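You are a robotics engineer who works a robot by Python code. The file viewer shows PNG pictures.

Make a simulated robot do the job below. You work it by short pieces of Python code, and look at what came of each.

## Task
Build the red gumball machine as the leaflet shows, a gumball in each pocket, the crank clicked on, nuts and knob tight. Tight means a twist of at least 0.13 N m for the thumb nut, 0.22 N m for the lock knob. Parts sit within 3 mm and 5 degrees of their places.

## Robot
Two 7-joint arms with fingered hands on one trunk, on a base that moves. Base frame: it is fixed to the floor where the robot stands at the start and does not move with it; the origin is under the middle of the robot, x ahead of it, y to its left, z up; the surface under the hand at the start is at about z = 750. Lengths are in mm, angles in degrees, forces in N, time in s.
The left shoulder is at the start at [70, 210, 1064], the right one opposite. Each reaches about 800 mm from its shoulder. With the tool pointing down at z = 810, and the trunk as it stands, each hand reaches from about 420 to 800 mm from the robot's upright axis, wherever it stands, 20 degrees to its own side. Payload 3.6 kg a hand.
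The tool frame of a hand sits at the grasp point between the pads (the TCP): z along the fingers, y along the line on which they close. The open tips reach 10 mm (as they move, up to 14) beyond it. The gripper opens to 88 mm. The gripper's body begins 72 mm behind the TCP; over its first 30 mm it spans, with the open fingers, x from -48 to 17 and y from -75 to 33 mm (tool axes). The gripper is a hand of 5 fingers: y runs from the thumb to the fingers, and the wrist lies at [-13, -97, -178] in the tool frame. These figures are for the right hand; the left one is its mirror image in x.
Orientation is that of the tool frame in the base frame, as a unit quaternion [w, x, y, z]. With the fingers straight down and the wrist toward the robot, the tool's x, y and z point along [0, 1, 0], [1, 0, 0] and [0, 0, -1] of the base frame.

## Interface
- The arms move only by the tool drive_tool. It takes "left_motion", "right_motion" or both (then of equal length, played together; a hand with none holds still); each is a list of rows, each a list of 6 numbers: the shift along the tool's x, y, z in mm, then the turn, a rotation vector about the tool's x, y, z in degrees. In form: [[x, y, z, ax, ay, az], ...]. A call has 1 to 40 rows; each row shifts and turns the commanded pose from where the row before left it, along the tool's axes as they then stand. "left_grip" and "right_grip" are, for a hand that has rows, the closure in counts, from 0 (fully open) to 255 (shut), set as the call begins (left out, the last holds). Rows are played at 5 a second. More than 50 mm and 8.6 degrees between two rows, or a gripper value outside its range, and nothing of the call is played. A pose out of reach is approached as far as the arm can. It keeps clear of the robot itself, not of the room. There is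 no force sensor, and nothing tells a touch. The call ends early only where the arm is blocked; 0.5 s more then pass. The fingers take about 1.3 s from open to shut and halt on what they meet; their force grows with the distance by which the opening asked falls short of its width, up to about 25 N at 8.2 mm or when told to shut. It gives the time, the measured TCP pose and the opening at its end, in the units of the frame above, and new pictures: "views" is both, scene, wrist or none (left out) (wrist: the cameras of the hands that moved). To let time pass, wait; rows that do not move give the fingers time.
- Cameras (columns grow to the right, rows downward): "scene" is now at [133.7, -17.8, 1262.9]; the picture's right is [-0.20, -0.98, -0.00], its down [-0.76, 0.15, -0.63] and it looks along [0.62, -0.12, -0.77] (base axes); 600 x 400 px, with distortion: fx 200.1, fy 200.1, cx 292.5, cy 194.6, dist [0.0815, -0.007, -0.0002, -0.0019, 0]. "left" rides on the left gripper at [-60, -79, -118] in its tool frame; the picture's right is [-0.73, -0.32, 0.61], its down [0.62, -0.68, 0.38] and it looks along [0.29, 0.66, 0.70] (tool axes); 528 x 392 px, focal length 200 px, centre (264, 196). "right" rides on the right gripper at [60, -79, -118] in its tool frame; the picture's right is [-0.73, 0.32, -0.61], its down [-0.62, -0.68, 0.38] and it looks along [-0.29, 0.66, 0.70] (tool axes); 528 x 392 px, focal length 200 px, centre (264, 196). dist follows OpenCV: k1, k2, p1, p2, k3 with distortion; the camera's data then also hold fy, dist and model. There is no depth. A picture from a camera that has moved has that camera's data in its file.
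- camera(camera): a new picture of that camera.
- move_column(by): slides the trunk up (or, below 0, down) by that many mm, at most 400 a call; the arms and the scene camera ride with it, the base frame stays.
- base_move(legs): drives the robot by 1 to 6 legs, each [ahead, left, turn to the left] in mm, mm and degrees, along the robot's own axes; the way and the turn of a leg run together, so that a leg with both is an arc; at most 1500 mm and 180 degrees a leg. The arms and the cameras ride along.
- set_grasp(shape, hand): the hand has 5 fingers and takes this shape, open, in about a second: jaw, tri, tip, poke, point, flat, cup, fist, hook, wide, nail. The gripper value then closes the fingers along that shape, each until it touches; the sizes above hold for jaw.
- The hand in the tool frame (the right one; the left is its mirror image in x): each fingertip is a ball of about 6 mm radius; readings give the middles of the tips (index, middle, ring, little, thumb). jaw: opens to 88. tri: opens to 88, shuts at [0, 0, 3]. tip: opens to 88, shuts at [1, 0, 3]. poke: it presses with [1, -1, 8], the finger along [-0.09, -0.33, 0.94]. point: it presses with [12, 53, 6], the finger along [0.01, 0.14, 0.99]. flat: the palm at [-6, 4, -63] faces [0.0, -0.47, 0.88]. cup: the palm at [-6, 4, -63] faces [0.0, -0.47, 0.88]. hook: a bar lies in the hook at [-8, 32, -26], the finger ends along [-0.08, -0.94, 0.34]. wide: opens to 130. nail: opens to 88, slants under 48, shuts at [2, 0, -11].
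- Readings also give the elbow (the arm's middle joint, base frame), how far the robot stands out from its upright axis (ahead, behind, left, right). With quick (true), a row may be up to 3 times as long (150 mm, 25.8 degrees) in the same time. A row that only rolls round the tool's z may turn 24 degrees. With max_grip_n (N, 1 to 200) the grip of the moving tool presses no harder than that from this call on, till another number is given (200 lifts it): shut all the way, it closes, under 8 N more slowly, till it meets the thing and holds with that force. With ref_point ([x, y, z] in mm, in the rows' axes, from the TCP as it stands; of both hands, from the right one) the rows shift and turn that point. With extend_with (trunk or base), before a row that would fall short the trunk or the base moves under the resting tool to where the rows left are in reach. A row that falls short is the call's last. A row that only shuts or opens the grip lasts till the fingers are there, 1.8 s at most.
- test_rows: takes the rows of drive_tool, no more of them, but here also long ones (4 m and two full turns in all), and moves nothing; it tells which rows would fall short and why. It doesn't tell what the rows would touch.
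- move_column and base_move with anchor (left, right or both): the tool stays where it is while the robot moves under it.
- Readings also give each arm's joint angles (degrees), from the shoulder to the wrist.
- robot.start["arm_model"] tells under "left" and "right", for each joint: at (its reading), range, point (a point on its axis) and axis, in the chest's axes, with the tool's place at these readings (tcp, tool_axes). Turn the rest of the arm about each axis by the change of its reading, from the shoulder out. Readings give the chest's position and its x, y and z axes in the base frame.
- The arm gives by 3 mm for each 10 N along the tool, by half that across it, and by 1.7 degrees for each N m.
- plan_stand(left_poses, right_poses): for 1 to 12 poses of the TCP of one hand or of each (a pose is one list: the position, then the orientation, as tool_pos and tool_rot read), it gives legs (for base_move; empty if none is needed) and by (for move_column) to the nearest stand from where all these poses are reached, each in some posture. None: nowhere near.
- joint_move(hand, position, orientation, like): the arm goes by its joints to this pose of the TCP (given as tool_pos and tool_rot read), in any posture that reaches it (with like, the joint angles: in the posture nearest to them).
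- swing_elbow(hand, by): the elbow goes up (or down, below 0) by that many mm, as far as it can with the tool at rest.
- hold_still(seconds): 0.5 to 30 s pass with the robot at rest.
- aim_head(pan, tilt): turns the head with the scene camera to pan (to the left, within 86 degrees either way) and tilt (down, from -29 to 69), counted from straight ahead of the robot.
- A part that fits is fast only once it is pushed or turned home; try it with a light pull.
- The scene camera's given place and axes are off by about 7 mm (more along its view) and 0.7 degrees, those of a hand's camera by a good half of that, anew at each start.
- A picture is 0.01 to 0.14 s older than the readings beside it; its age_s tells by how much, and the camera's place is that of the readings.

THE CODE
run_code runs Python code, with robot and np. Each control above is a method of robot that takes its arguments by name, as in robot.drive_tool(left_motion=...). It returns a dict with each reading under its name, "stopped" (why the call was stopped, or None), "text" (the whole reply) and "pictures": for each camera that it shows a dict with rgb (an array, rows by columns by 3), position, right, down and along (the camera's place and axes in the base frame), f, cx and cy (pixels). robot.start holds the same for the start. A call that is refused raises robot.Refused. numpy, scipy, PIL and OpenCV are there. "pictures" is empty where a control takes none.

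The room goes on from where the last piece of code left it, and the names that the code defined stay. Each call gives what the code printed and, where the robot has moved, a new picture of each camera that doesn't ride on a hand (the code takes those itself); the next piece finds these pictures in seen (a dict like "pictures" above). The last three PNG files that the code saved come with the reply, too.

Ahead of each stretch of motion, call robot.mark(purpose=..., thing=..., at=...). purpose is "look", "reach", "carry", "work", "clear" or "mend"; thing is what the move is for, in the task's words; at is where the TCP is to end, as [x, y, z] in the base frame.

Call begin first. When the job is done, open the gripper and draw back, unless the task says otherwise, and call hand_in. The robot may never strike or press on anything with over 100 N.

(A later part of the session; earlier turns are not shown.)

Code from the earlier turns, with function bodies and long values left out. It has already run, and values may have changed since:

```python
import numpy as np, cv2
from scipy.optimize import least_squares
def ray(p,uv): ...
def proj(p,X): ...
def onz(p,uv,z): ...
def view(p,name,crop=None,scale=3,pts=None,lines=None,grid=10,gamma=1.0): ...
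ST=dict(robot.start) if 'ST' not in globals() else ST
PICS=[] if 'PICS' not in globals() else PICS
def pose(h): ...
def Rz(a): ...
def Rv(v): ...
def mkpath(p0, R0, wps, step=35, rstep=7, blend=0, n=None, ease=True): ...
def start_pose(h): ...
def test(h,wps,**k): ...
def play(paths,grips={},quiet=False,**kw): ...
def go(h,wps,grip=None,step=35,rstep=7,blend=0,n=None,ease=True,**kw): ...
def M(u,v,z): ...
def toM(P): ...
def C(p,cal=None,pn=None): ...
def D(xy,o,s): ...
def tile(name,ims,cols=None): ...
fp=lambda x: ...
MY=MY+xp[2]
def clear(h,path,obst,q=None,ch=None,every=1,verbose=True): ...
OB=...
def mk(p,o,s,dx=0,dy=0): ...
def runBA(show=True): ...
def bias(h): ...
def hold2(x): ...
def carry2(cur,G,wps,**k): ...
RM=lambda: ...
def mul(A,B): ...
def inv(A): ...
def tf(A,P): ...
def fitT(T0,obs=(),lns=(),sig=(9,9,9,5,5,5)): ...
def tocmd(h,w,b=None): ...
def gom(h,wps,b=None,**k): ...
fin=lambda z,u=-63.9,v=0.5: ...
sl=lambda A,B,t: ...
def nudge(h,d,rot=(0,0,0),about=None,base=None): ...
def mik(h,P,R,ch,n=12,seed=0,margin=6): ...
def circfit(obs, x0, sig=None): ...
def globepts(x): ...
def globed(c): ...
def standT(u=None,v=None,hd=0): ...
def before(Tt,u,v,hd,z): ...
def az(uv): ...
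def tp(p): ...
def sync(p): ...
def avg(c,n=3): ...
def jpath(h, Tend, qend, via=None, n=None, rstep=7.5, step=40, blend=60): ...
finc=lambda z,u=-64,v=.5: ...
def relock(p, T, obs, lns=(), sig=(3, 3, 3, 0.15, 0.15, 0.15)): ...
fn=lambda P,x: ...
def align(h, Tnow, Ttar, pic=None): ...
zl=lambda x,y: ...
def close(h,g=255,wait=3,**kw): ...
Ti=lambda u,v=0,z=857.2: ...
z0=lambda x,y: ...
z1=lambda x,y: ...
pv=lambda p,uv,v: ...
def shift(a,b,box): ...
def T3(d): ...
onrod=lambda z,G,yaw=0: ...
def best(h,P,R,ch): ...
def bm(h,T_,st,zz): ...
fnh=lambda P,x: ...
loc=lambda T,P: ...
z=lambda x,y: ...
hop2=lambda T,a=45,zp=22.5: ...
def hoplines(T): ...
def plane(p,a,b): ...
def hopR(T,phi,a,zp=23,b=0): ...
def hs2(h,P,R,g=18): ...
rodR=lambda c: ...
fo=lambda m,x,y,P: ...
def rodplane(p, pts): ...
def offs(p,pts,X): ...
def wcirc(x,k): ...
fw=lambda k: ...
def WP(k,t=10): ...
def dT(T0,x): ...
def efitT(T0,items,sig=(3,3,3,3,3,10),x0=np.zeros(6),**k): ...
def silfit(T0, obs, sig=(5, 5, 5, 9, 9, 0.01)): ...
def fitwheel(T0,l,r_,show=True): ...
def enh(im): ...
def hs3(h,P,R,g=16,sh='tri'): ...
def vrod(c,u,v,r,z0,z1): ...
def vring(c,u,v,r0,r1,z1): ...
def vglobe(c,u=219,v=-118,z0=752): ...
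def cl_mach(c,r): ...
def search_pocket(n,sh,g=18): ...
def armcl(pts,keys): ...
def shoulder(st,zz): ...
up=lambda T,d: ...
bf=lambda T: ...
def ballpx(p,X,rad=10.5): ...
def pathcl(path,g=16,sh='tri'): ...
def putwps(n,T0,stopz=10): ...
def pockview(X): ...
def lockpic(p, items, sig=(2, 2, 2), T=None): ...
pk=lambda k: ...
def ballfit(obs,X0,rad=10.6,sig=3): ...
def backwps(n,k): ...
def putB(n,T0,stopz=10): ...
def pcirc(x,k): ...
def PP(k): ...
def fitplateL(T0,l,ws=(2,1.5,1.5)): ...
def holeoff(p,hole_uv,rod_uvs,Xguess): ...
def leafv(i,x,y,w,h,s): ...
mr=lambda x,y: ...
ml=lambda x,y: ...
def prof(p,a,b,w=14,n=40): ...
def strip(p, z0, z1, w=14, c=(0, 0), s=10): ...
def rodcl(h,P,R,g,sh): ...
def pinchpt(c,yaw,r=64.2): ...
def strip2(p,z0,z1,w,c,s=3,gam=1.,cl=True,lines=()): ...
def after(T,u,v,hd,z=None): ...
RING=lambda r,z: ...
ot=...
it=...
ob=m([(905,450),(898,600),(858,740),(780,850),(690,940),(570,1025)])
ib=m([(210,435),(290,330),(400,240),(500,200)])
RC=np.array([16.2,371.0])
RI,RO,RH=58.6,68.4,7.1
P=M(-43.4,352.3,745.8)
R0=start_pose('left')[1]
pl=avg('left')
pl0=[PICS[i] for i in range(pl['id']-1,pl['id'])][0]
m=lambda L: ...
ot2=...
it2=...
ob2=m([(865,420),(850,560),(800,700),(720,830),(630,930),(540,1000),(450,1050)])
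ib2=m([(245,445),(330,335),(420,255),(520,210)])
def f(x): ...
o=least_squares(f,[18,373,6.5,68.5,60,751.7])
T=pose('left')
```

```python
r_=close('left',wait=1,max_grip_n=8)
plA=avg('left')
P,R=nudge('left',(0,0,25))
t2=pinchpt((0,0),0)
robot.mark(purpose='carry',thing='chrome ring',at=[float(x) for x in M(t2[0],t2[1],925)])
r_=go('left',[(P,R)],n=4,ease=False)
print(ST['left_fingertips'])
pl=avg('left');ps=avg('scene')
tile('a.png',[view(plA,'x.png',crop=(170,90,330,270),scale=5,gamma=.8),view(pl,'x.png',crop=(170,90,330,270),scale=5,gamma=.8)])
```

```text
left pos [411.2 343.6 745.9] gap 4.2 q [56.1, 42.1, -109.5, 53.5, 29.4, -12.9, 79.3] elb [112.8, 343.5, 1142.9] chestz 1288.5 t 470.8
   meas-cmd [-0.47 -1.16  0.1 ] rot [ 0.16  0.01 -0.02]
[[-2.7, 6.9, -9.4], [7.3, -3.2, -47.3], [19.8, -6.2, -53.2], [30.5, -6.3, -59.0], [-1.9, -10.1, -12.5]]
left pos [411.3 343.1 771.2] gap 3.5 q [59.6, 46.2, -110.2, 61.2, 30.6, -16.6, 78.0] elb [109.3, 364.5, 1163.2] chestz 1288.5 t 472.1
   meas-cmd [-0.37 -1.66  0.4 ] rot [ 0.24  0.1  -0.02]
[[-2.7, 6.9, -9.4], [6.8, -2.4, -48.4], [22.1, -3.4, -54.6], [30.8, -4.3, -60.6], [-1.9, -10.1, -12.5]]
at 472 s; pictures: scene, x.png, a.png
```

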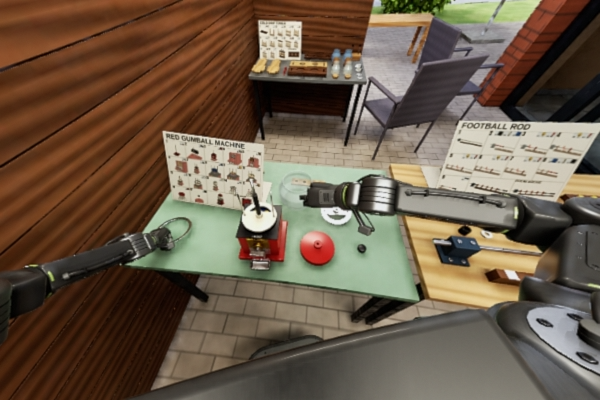

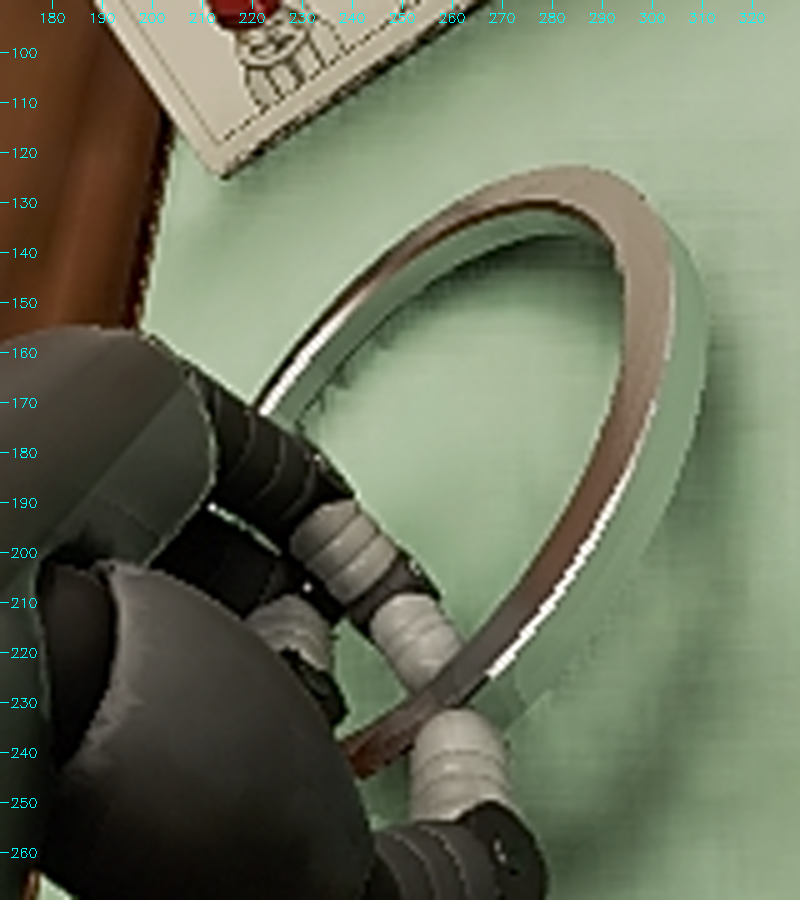

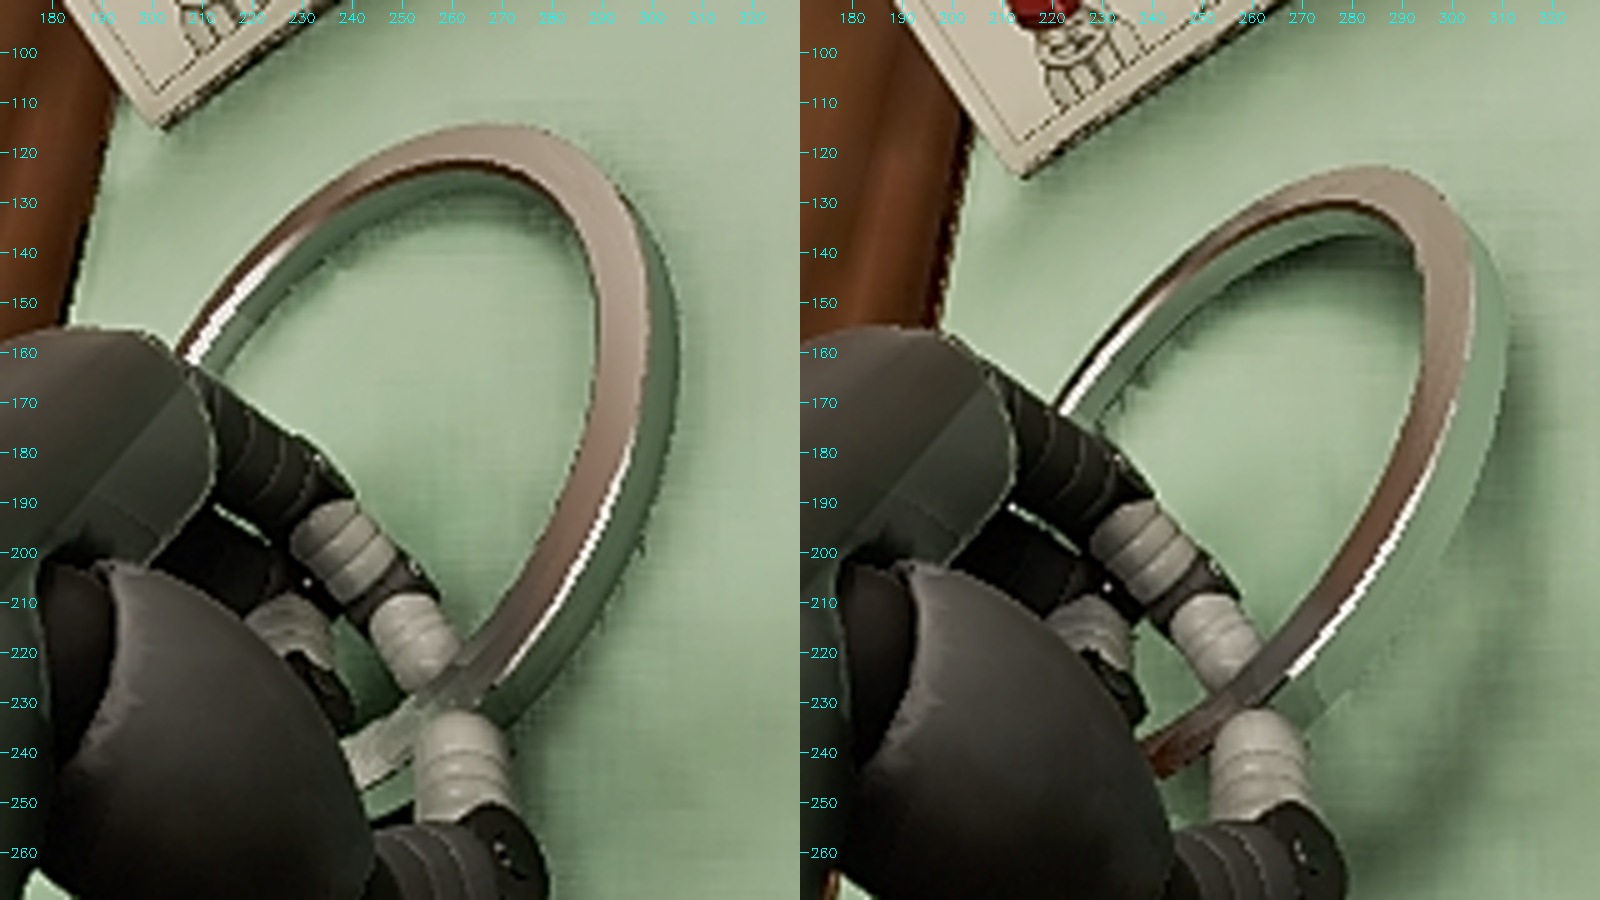

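```python
T=pose('left');pin=T[0]+T[1]@np.array([-2.3,-1.6,-11])
ax=np.array([np.sin(np.radians(20)),-np.cos(np.radians(20)),0])   # lifts the far side
P,R=nudge('left',(0,0,3),rot=ax*14,about=pin)
print((Rz(-MY)@R[:,1]).round(2))
r_=go('left',[(P,R)],n=5,grip=255,max_grip_n=15)
print(ST['left_fingertips'])
pl=avg('left')
view(pl,'c.png',crop=(180,100,330,270),scale=7,gamma=.8)
```

```text
[0.91 0.33 0.24]
left pos [413.6 344.1 774.9] gap 3.3 q [37.2, 49.1, -76.8, 65.7, -12.1, -19.3, 96.2] elb [56.1, 368.5, 1116.3] chestz 1288.5 t 474.5
   meas-cmd [-0.65 -1.09  0.39] rot [-0.32  0.28 -0.31]
[[-2.7, 6.9, -9.4], [6.8, -2.4, -48.4], [21.0, -2.7, -55.6], [31.0, -4.2, -60.2], [-1.9, -10.4, -11.8]]
at 475 s; pictures: scene, c.png
```

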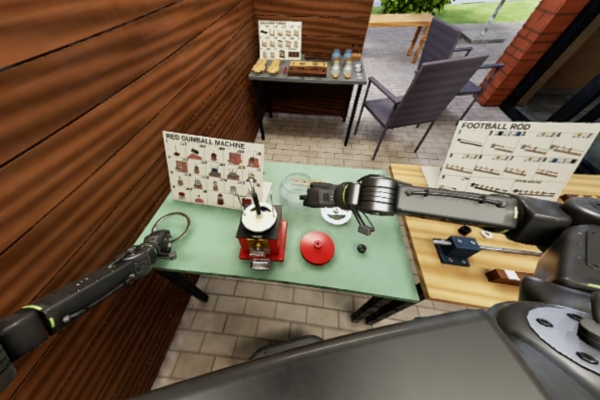

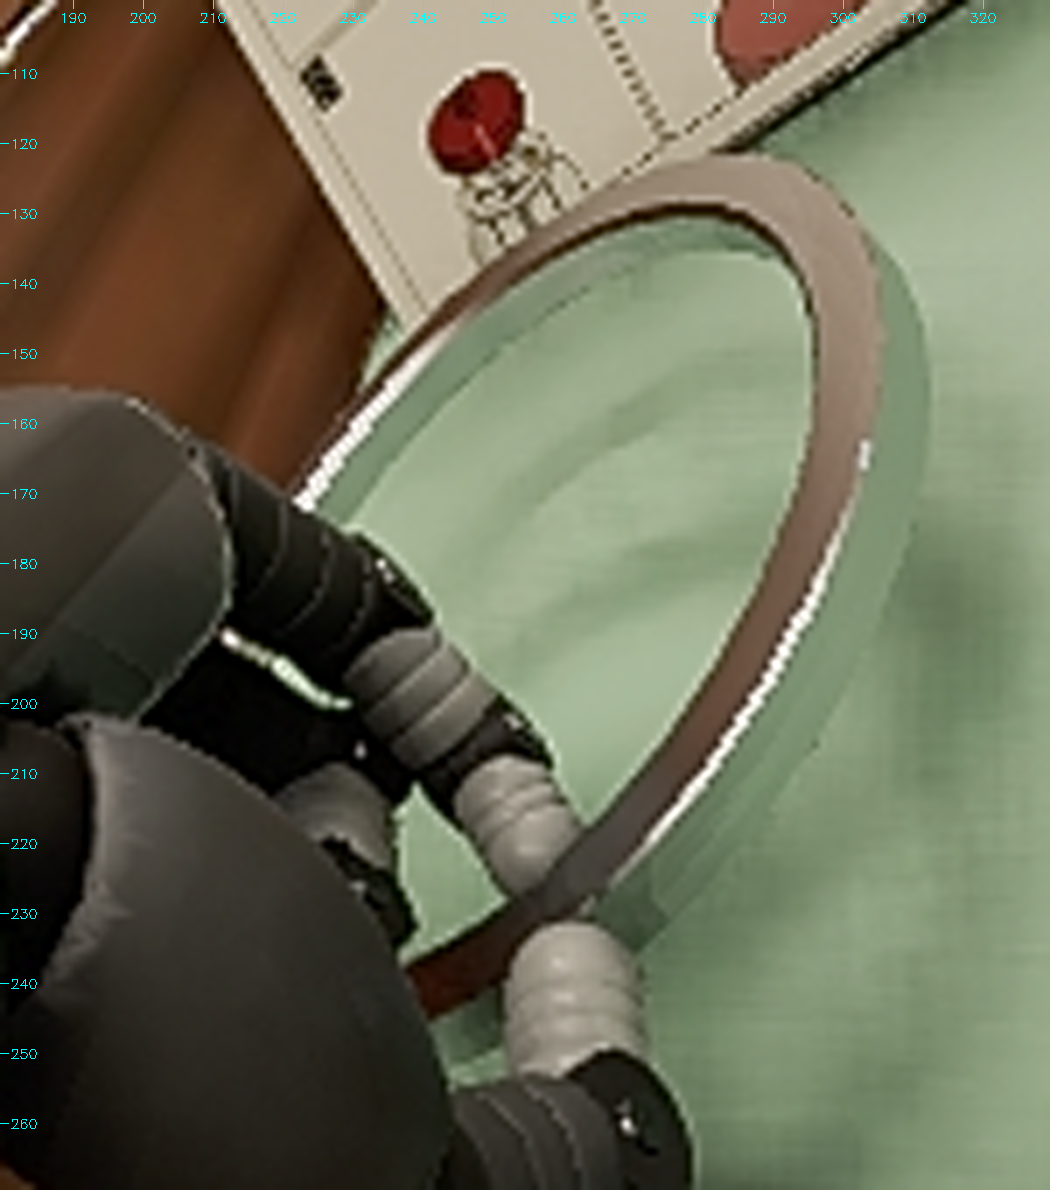

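```python
def cpts(p,uv,T,z):
    # pixels -> points in the frame T on its plane z
    c=C(p);out=[]
    for q in uv:
        d=ray(c,np.array(q,float));d=d[1] if isinstance(d,tuple) else d;d=np.ravel(d)
        o=T[1].T@(c['position']-T[0]);e=T[1].T@d;out.append(o+e*(z-o[2])/e[2])
    return np.array(out)
def cres(p,uv,T,z,r):
    # pixel distance of points to the projected circle
    t=np.linspace(0,2*np.pi,721);U=proj(C(p),tf(T,np.c_[r*np.cos(t),r*np.sin(t),0*t+z]));out=[]
    for q in np.array(uv,float):
        i=min(np.linalg.norm(U-q,axis=1).argmin(),719);d=U[i+1]-U[i];d/=np.linalg.norm(d)+1e-9;out.append(d[0]*(q-U[i])[1]-d[1]*(q-U[i])[0])
    return np.array(out)
def ringfit(T0,obs,sig=(9,9,9,15,15),pts=()):
    # obs: (picture, pixels, z, r); pts: (world point, model radius, z, sigma)
    def f(x):
        T=dT(T0,np.r_[x,0]);r=[cres(p,uv,T,z,rr) for p,uv,z,rr in obs]
        for X,rr,z,s in pts:
            L=T[1].T@(X-T[0]);r.append(np.array([np.hypot(L[0],L[1])-rr,L[2]-z])/s)
        return np.r_[np.concatenate(r),x/np.array(sig)]
    o=least_squares(f,np.zeros(5),jac=lambda x:np.array([(f(x+d)-f(x-d))/.1 for d in np.eye(5)*.05]).T);T=dT(T0,np.r_[o.x,0])
    print('pose',toM(T[0]).round(1),'axis',np.degrees(Rz(-MY)@T[1][:,2])[:2].round(1),'res',np.round(f(o.x)[:-5],1));return T
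m=lambda L:[D(q,(180,100),7) for q in L]
ot3=m([(390,360),(500,262),(620,182),(730,153),(820,185),(868,260),(880,360),(858,500),(800,640),(720,770),(620,880),(440,1020)])
it3=m([(790,245),(812,320),(808,440),(770,570),(690,710),(600,825),(500,915),(420,965)])
ob3=m([(925,350),(922,490),(880,620),(815,750),(730,860),(660,930)])
ib3=m([(400,440),(500,345),(600,280),(700,252)])
RI,RO,RH=58.3,67.8,8.5
T=pose('left');pin=T[0]+T[1]@np.array([-2.3,-1.7,-10.6])
T0=(pin+Rz(MY)@[63*np.cos(.35),63*np.sin(.35),-4],Rz(MY))
for RH in (7,8.5,10):
    Tr=ringfit(T0,[(pl,ot3,RH,RO),(pl,it3,RH,RI+.7),(pl,ob3,0,RO),(pl,ib3,0,RI)])
    print(RH,Tr[1].T@(pin-Tr[0]))
```

```text
pose [ 15.5 366.8 785.3] axis [-3.9 -0.2] res [ 0.1 -0.3  0.6  0.7 -0.6 -1.3 -1.2 -0.5 -0.3 -0.2 -1.1 -1.1  1.1 -0.4 -0.5  0.  -0.3 -0.1 -0.1 -0.   0.3  1.2  1.2  1.6  1.   0.4  0.1 -0.2 -0.2 -0.5]
7 [-58.1  -18.2    3.97]
pose [ 18.2 367.8 782.7] axis [-4.7 -0. ] res [-0.3 -0.9 -0.1  0.3 -0.5 -0.7 -0.7 -0.   0.   0.1 -0.7 -0.4  1.2 -0.1 -0.1  0.3 -0.1  0.1  0.3  0.7  0.1  0.5  0.3  0.6 -0.  -0.5  0.9  0.3  0.2 -0.1]
8.5 [-60.59 -19.18   7.64]
pose [ 21.1 368.8 780. ] axis [-5.6  0.1] res [-0.8 -1.5 -0.7 -0.1 -0.2 -0.2 -0.1  0.3  0.3  0.3 -0.5  0.4  1.4  0.3  0.1  0.4  0.   0.3  0.7  1.4 -0.2 -0.1 -0.6 -0.5 -1.  -1.3  1.6  0.8  0.7  0.3]
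10 [-63.03 -20.23  11.42]
at 475 s; pictures: none, as the robot has not moved
```

```python
RH=8.
Tr=ringfit(T0,[(pl,ot3,RH,RO),(pl,it3,RH,RI+.7),(pl,ob3,0,RO),(pl,ib3,0,RI)])
Gr=mul(inv(start_pose('left')),Tr)     # ring in the commanded hand frame
def hand_for(u,v,z,yaw,tilt=0):
    return mul((M(u,v,z),Rz(MY+yaw)@Rv(np.array([-np.sin(.35),np.cos(.35),0])*tilt)),inv(Gr))
w=[hand_for(12,355,860,0),hand_for(0,230,1075,-10),hand_for(0,115,1132,-17),hand_for(0,0,1130,-20),hand_for(0,0,946,-20,1.5)]
pa=mkpath(*start_pose('left'),w[:4],blend=35,step=32)+mkpath(*w[3],w[4:],step=25)
print(len(pa),test('left',w))
clear('left',pa,{k:OB[k] for k in ['rod','rodL','rodR','leaf','hop','body','wall']})
def ringcl(T):
    c=toM(tf(T,RING(63,4)));d=[]
    for (u,v,rr,zt) in [(-.5,0,7,1105.7),(0,49,2.5,1061.3),(0,-49,2.5,1061.3)]:
        d.append((np.hypot(np.hypot(c[:,0]-u,c[:,1]-v),np.maximum(c[:,2]-zt,0))-rr-6).min())
    return round(min(d),1)
print([ringcl(mul(T,Gr)) for T in pa])
```

```text
pose [ 17.3 367.4 783.6] axis [-4.5 -0.1] res [-0.2 -0.7  0.1  0.4 -0.5 -0.9 -0.8 -0.2 -0.1 -0.  -0.9 -0.6  1.2 -0.2 -0.3  0.2 -0.1  0.1  0.2  0.5  0.1  0.7  0.6  0.9  0.3 -0.2  0.6  0.1  0.1 -0.2]
28 every row is in reach
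left fingertips at the last pose, as now bent (base frame): [[335.0, 3.0, 955.0], [323.0, 15.0, 992.0], [323.0, 29.0, 998.0], [324.0, 39.0, 1003.0], [319.0, 7.0, 953.0]]
left rows 28 ikerr 0.1 {'rod': (13, 27, 'hand0'), 'rodL': (16, 23, 'hand2'), 'rodR': (44, 22, 'hand0'), 'leaf': (166, 0, 'hand0'), 'hop': (34, 27, 'hand3'), 'body': (39, 27, 'hand3'), 'wall': (105, 9, 'fore')} q [  77   33 -113  119   16  -69   96]
[np.float64(245.8), np.float64(241.3), np.float64(235.0), np.float64(223.2), np.float64(207.1), np.float64(190.7), np.float64(174.4), np.float64(157.9), np.float64(141.4), np.float64(125.0), np.float64(105.7), np.float64(84.1), np.float64(65.5), np.float64(59.5), np.float64(38.4), np.float64(18.7), np.float64(23.5), np.float64(46.3), np.float64(55.6), np.float64(52.7), np.float64(36.1), np.float64(14.2), np.float64(5.7), np.float64(5.7), np.float64(5.7), np.float64(5.7), np.float64(5.7), np.float64(5.7)]
at 475 s; pictures: scene
```

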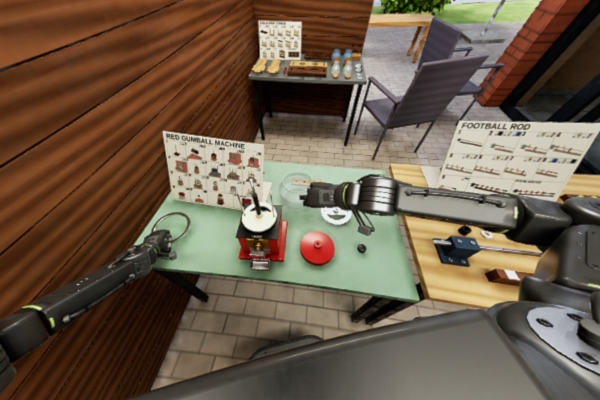

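```python
w1=w[:4]+[hand_for(0,0,1075,-20,0)]
pa=mkpath(*start_pose('left'),w1,blend=22,step=32)
print([float(ringcl(mul(T,Gr))) for T in pa])
robot.mark(purpose='carry',thing='chrome ring',at=[float(x) for x in w[-1][0]])
r_=play({'left':pa})
pl=avg('left');pr=avg('right')
Tn=mul(start_pose('left'),Gr)
L_=[tf(Tn,RING(RO,RH)),tf(Tn,RING(RO,0))]
view(pl,'c.png',crop=(180,90,350,280),scale=6,gamma=.8,lines=L_);view(pr,'b.png',scale=3,lines=L_)
```

```text
[245.9, 241.4, 236.2, 224.4, 208.2, 192.1, 175.9, 159.7, 143.4, 127.2, 110.2, 87.8, 68.0, 59.8, 44.3, 21.9, 19.7, 41.3, 49.6, 23.0, 14.2]
left pos [ 330.9    9.1 1070.2] gap 2.2 q [101.4, 34.3, -113.8, 131.4, 36.1, -71.4, 97.2] elb [185.1, 316.3, 1328.5] chestz 1286.9 t 480.1
   meas-cmd [-0.52  0.9  -0.3 ] rot [-0.    0.29 -0.01]
at 480 s; pictures: scene, c.png, b.png
```

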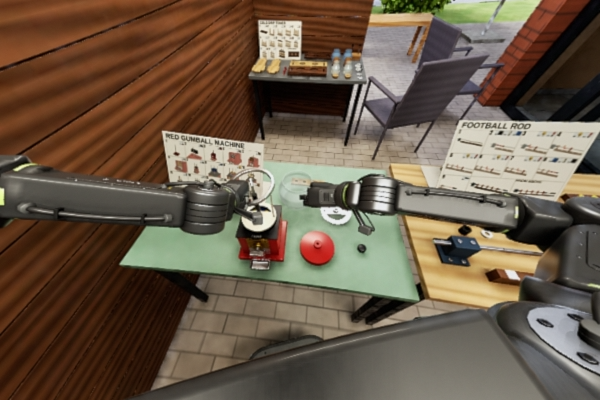

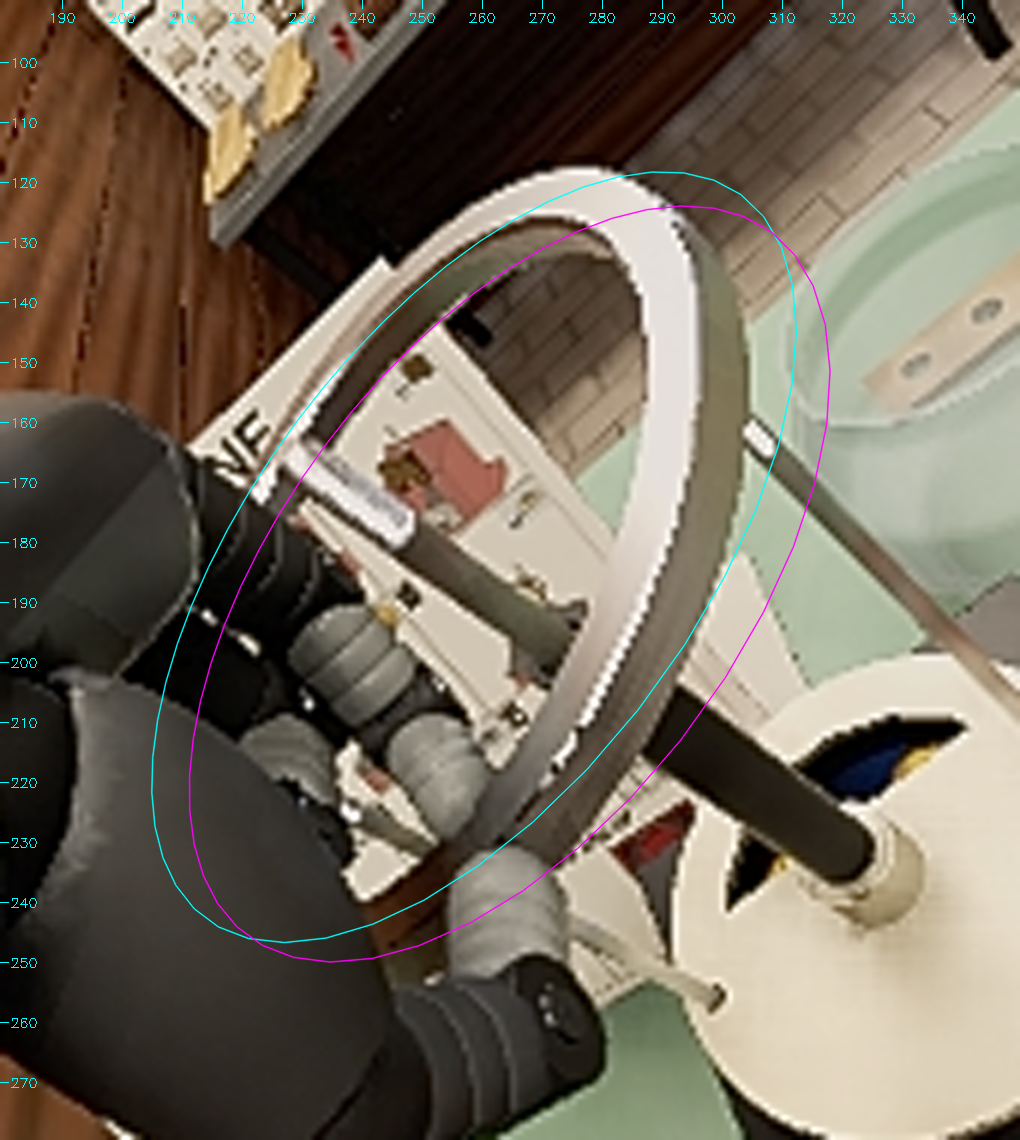

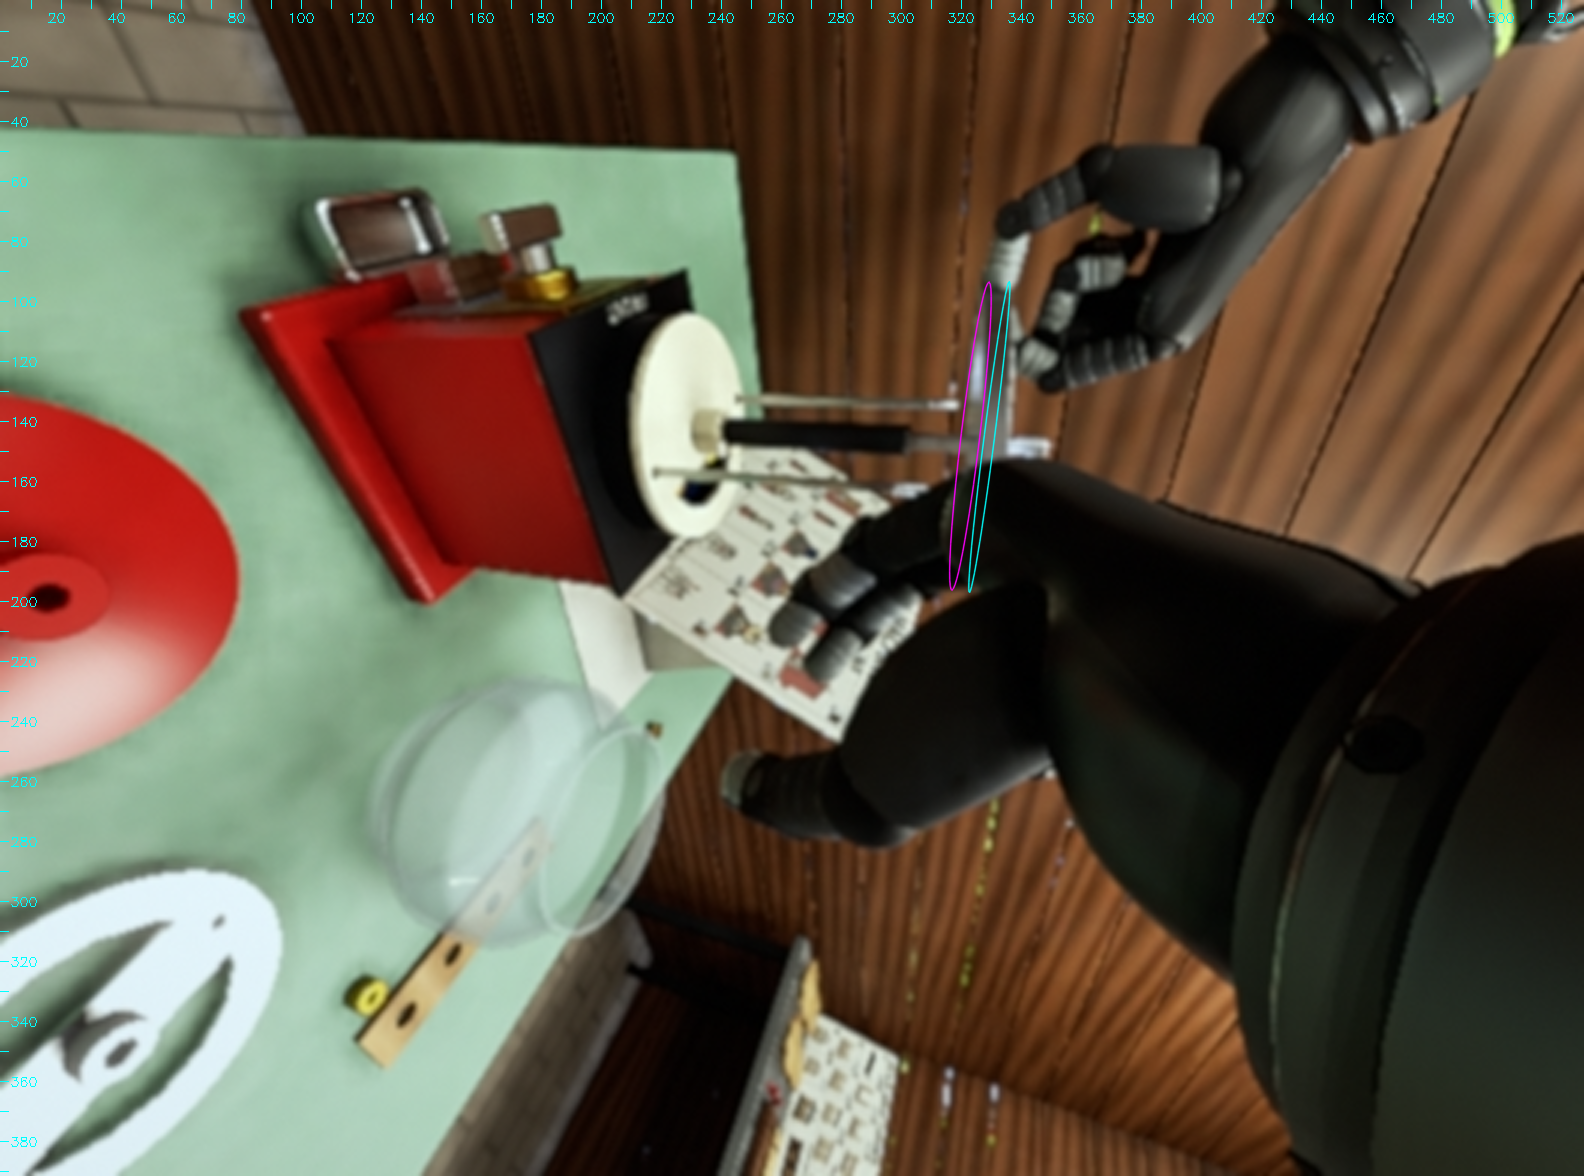

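```python
m=lambda L:[D(q,(180,90),6) for q in L]
ot3=m([(290,412),(380,285),(480,200),(580,166),(650,190),(690,250),(698,350),(685,470),(648,610),(590,730),(520,825),(385,945)])
it3=m([(615,240),(642,300),(646,410),(628,530),(580,660),(520,765),(470,825),(375,903)])
ob3=m([(745,330),(748,430),(725,570),(680,700),(620,800),(570,865)])
ib3=m([(340,420),(420,335),(500,275),(570,252)])
print(ST['left_fingertips'])
T=pose('left');tips=[T[0]+T[1]@np.array(ST['left_fingertips'][i]) for i in(0,4)]
Tr=ringfit(Tn,[(pl,ot3,RH,RO),(pl,it3,RH,RI+.7),(pl,ob3,0,RO),(pl,ib3,0,RI)],sig=(15,15,15,15,15))
for X in tips:
    L=Tr[1].T@(X-Tr[0]);print(np.hypot(*L[:2]),L[2])
L_=[tf(Tr,RING(RO,RH)),tf(Tr,RING(RO,0))]
view(pl,'c.png',crop=(180,90,350,280),scale=6,gamma=.8,lines=L_);view(pr,'b.png',crop=(280,70,380,200),scale=8,lines=L_)
```

```text
[[-2.7, 6.9, -9.4], [6.8, -2.4, -48.4], [21.0, -2.7, -55.6], [30.7, -4.7, -58.5], [-2.5, -10.5, -11.3]]
pose [   0.3    3.4 1074.5] axis [-2.5  7.9] res [-0.2  0.1  0.   0.   0.   0.1 -1.3 -1.3 -0.4 -0.5 -1.3 -2.1  0.9 -0.  -0.8  0.   0.5  0.8  0.5  0.4  0.3  0.1  0.7  1.6  1.2  1.   1.2 -0.3 -0.6 -0.6]
55.52765772847756 9.455093095782406
73.02437550836682 9.25402065439735
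at 480 s; pictures: c.png, b.png
```

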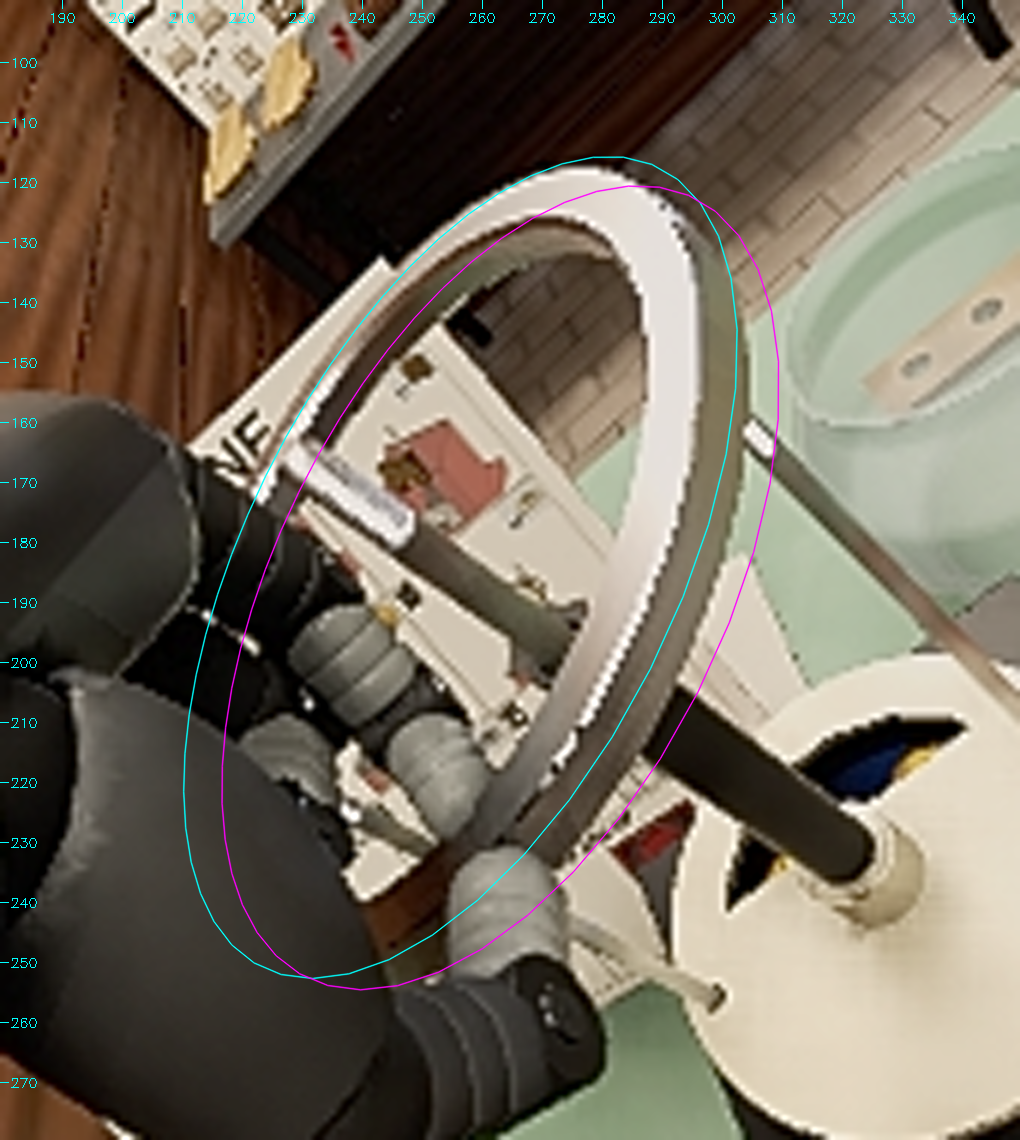

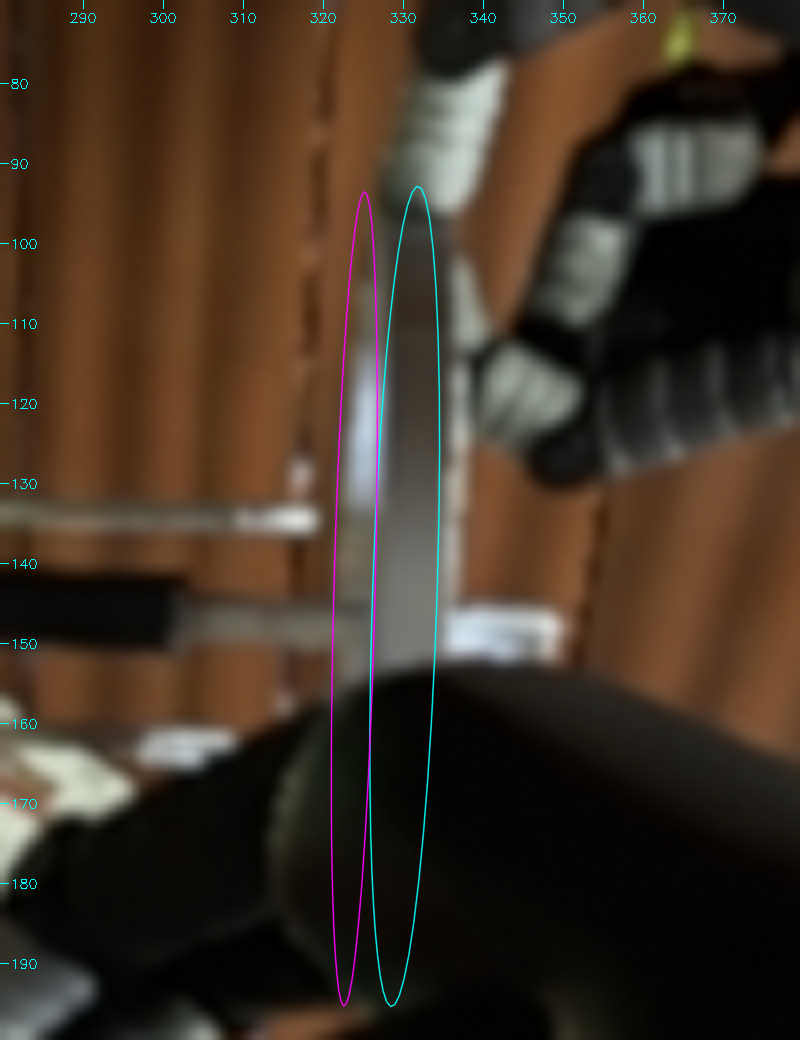

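```python
def CV(p):
    c=dict(p);c.update(C(p));c['rgb']=p['rgb'];return c
def f(x):
    T=dT(Tr,np.r_[x[:5],0]);ro,ri,h=x[5:]
    r=[cres(pl,ot3,T,h,ro-.3),cres(pl,it3,T,h,ri+.7),cres(pl,ob3,T,0,ro),cres(pl,ib3,T,0,ri)]
    L=[T[1].T@(X-T[0]) for X in tips]
    r.append(np.array([(np.hypot(*L[0][:2])+np.hypot(*L[1][:2])-ro-ri)/1,((L[0][2]+L[1][2])/2-5)/1.5]))
    return np.concatenate(r)
x=least_squares(f,np.r_[np.zeros(5),RO,RI,RH],jac=lambda x:np.array([(f(x+d)-f(x-d))/.1 for d in np.eye(8)*.05]).T).x
print(x.round(1),f(x).round(1));Tr2=dT(Tr,np.r_[x[:5],0]);print(toM(Tr2[0]),np.degrees(Rz(-MY)@Tr2[1][:,2]))
L_=[tf(Tr2,RING(x[5],x[7])),tf(Tr2,RING(x[5],0))]+[np.array([M(0,v,945),M(0,v,z)]) for v,z in((0,1105.7),(49,1061.3),(-49,1061.3))]
view(CV(pl),'c.png',crop=(180,90,350,280),scale=6,gamma=.8,lines=L_);view(CV(pr),'b.png',crop=(280,70,380,200),scale=8,lines=L_)
view(CV(avg('scene')),'a.png',crop=(215,150,295,230),scale=10,lines=L_)
```

```text
[-3.4 -2.   1.5  0.  -0.4 65.7 56.9  8.8] [-0.6 -0.2 -0.2  0.2  0.6  0.8 -0.6 -0.7  0.2  0.2 -0.5 -0.9  0.4 -0.3 -1.  -0.2  0.3  0.7  0.5  0.6 -0.  -0.4  0.   0.9  0.6  0.6  1.5 -0.1 -0.5 -0.6 -0.8
  2.2]
[  -3.14    1.45 1076.  ] [-2.83  7.86 56.68]
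at 480 s; pictures: c.png, b.png, a.png
```

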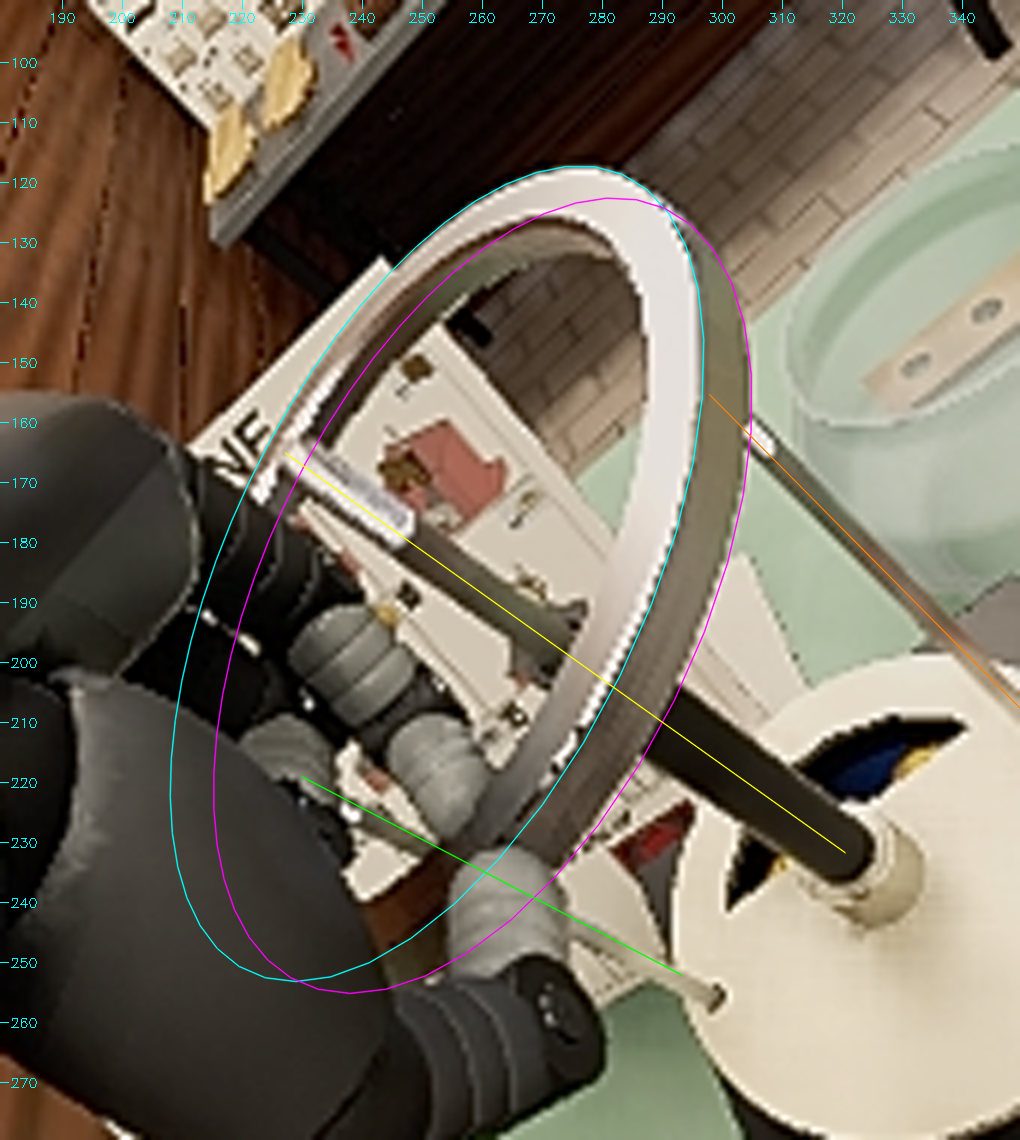

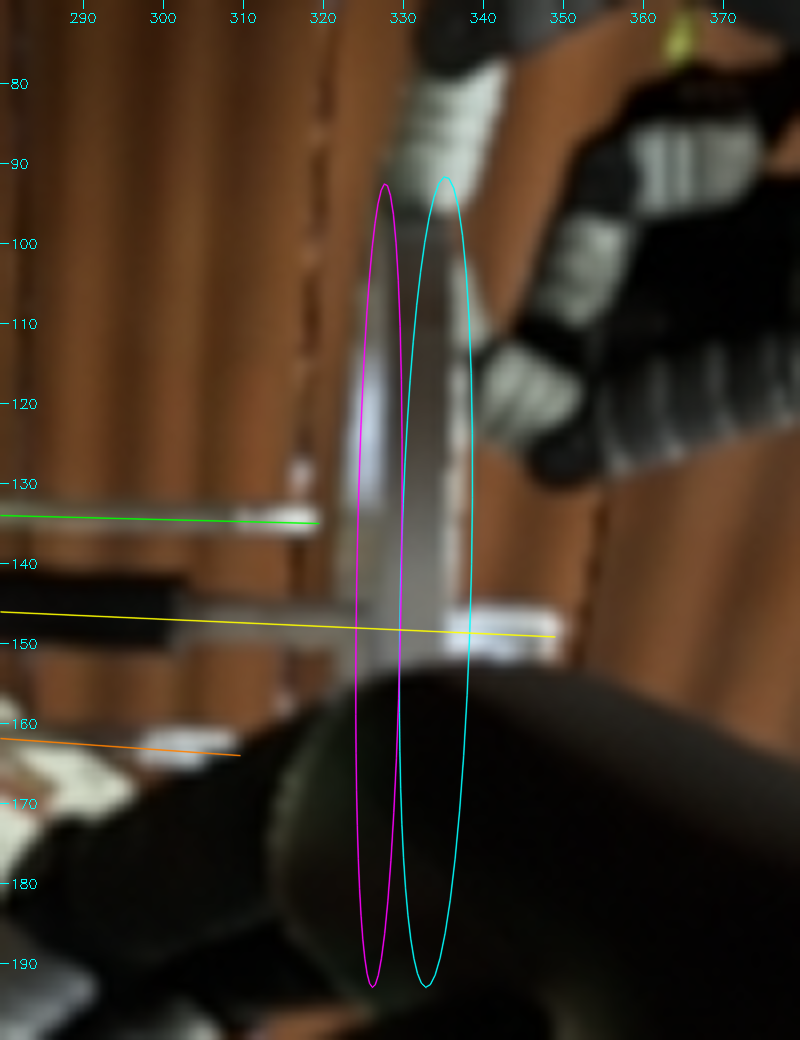

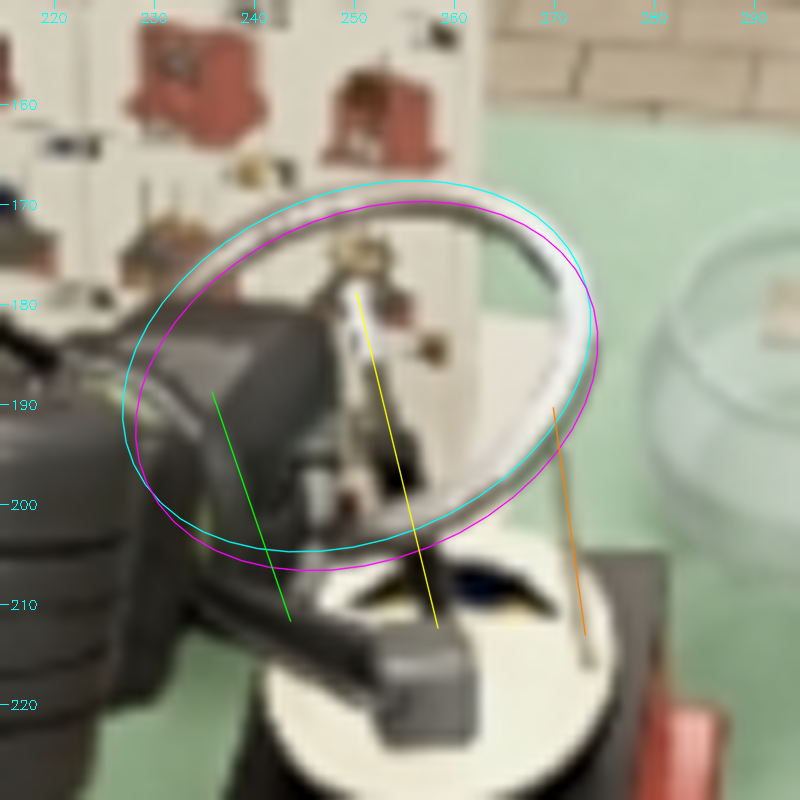

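```python
RO,RI,RH=67.,58.,8.8
Tr=ringfit(Tn,[(pl,ot3,RH,RO-.3),(pl,it3,RH,RI+.7),(pl,ob3,0,RO),(pl,ib3,0,RI)],sig=(15,15,15,15,15))
def lev(T,u,v,z,tu=0,tv=0):
    # target pose: axis leaning by tu towards +u and tv towards +v, least turn from T
    a=T[1][:,2];b=Rz(MY)@np.array([np.tan(np.radians(tu)),np.tan(np.radians(tv)),1]);b/=np.linalg.norm(b)
    c=np.cross(a,b);s=np.linalg.norm(c);Q=Rv(c/(s+1e-12)*np.degrees(np.arcsin(s)))
    return (M(u,v,z),Q@T[1])
Gr=mul(inv(start_pose('left')),Tr)
hf=lambda *a:mul(lev(Tr,*a),inv(Gr))
w=[hf(0,0,1070,0,0)+(3,),hf(0,0,941,1,0)]
pa=mkpath(*start_pose('left'),w,step=20)
print(len(pa),test('left',w),[float(ringcl(mul(T,Gr))) for T in pa],[rodcl('left',P,R,9,'tip') for P,R in pa[-3:]])
r_=play({'left':pa})
pl=avg('left');pr=avg('right')
Tn=mul(start_pose('left'),Gr)
CUP=[M(0,0,0)+RING(57.3,930.7)]
L_=[tf(Tn,RING(RO,RH)),tf(Tn,RING(RO,0))]
print(ST['left_fingertips'])
view(CV(pl),'c.png',crop=(180,90,350,280),scale=6,gamma=.9);view(CV(pr),'b.png',crop=(180,80,290,200),scale=9)
```

```text
pose [  -1.     2.6 1074.7] axis [-2.7  7.9] res [-0.5 -0.1 -0.2  0.1  0.5  0.7 -0.7 -0.8  0.1  0.1 -0.8 -1.4  0.5 -0.2 -0.9 -0.1  0.4  0.7  0.4  0.3 -0.  -0.4  0.1  0.9  0.6  0.5  1.4 -0.1 -0.5 -0.6]
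10 every row is in reach
left fingertips at the last pose, as now bent (base frame): [[336.0, -1.0, 952.0], [324.0, 6.0, 991.0], [325.0, 19.0, 999.0], [324.0, 28.0, 1005.0], [319.0, 3.0, 951.0]] [10.4, 10.5, 5.7, 5.7, 5.7, 5.7, 5.7, 5.7, 5.7, 5.7] [{'rod': (26.6, 9), 'L': (39.2, 13), 'R': (42.3, 8)}, {'rod': (26.4, 9), 'L': (39.0, 13), 'R': (42.2, 8)}, {'rod': (26.4, 9), 'L': (39.0, 13), 'R': (42.2, 8)}]
left pos [331.5   6.9 941.5] gap 2.2 q [91.2, 20.7, -128.1, 118.1, 24.4, -71.2, 105.2] elb [220.0, 253.7, 1277.9] chestz 1286.9 t 482.6
   meas-cmd [-0.37  1.03  0.34] rot [ 0.05 -0.09  0.1 ]
[[-2.7, 6.9, -9.4], [6.8, -2.4, -48.4], [21.0, -2.7, -55.6], [30.7, -4.7, -58.5], [-2.0, -9.8, -10.9]]
at 483 s; pictures: scene, c.png, b.png
```

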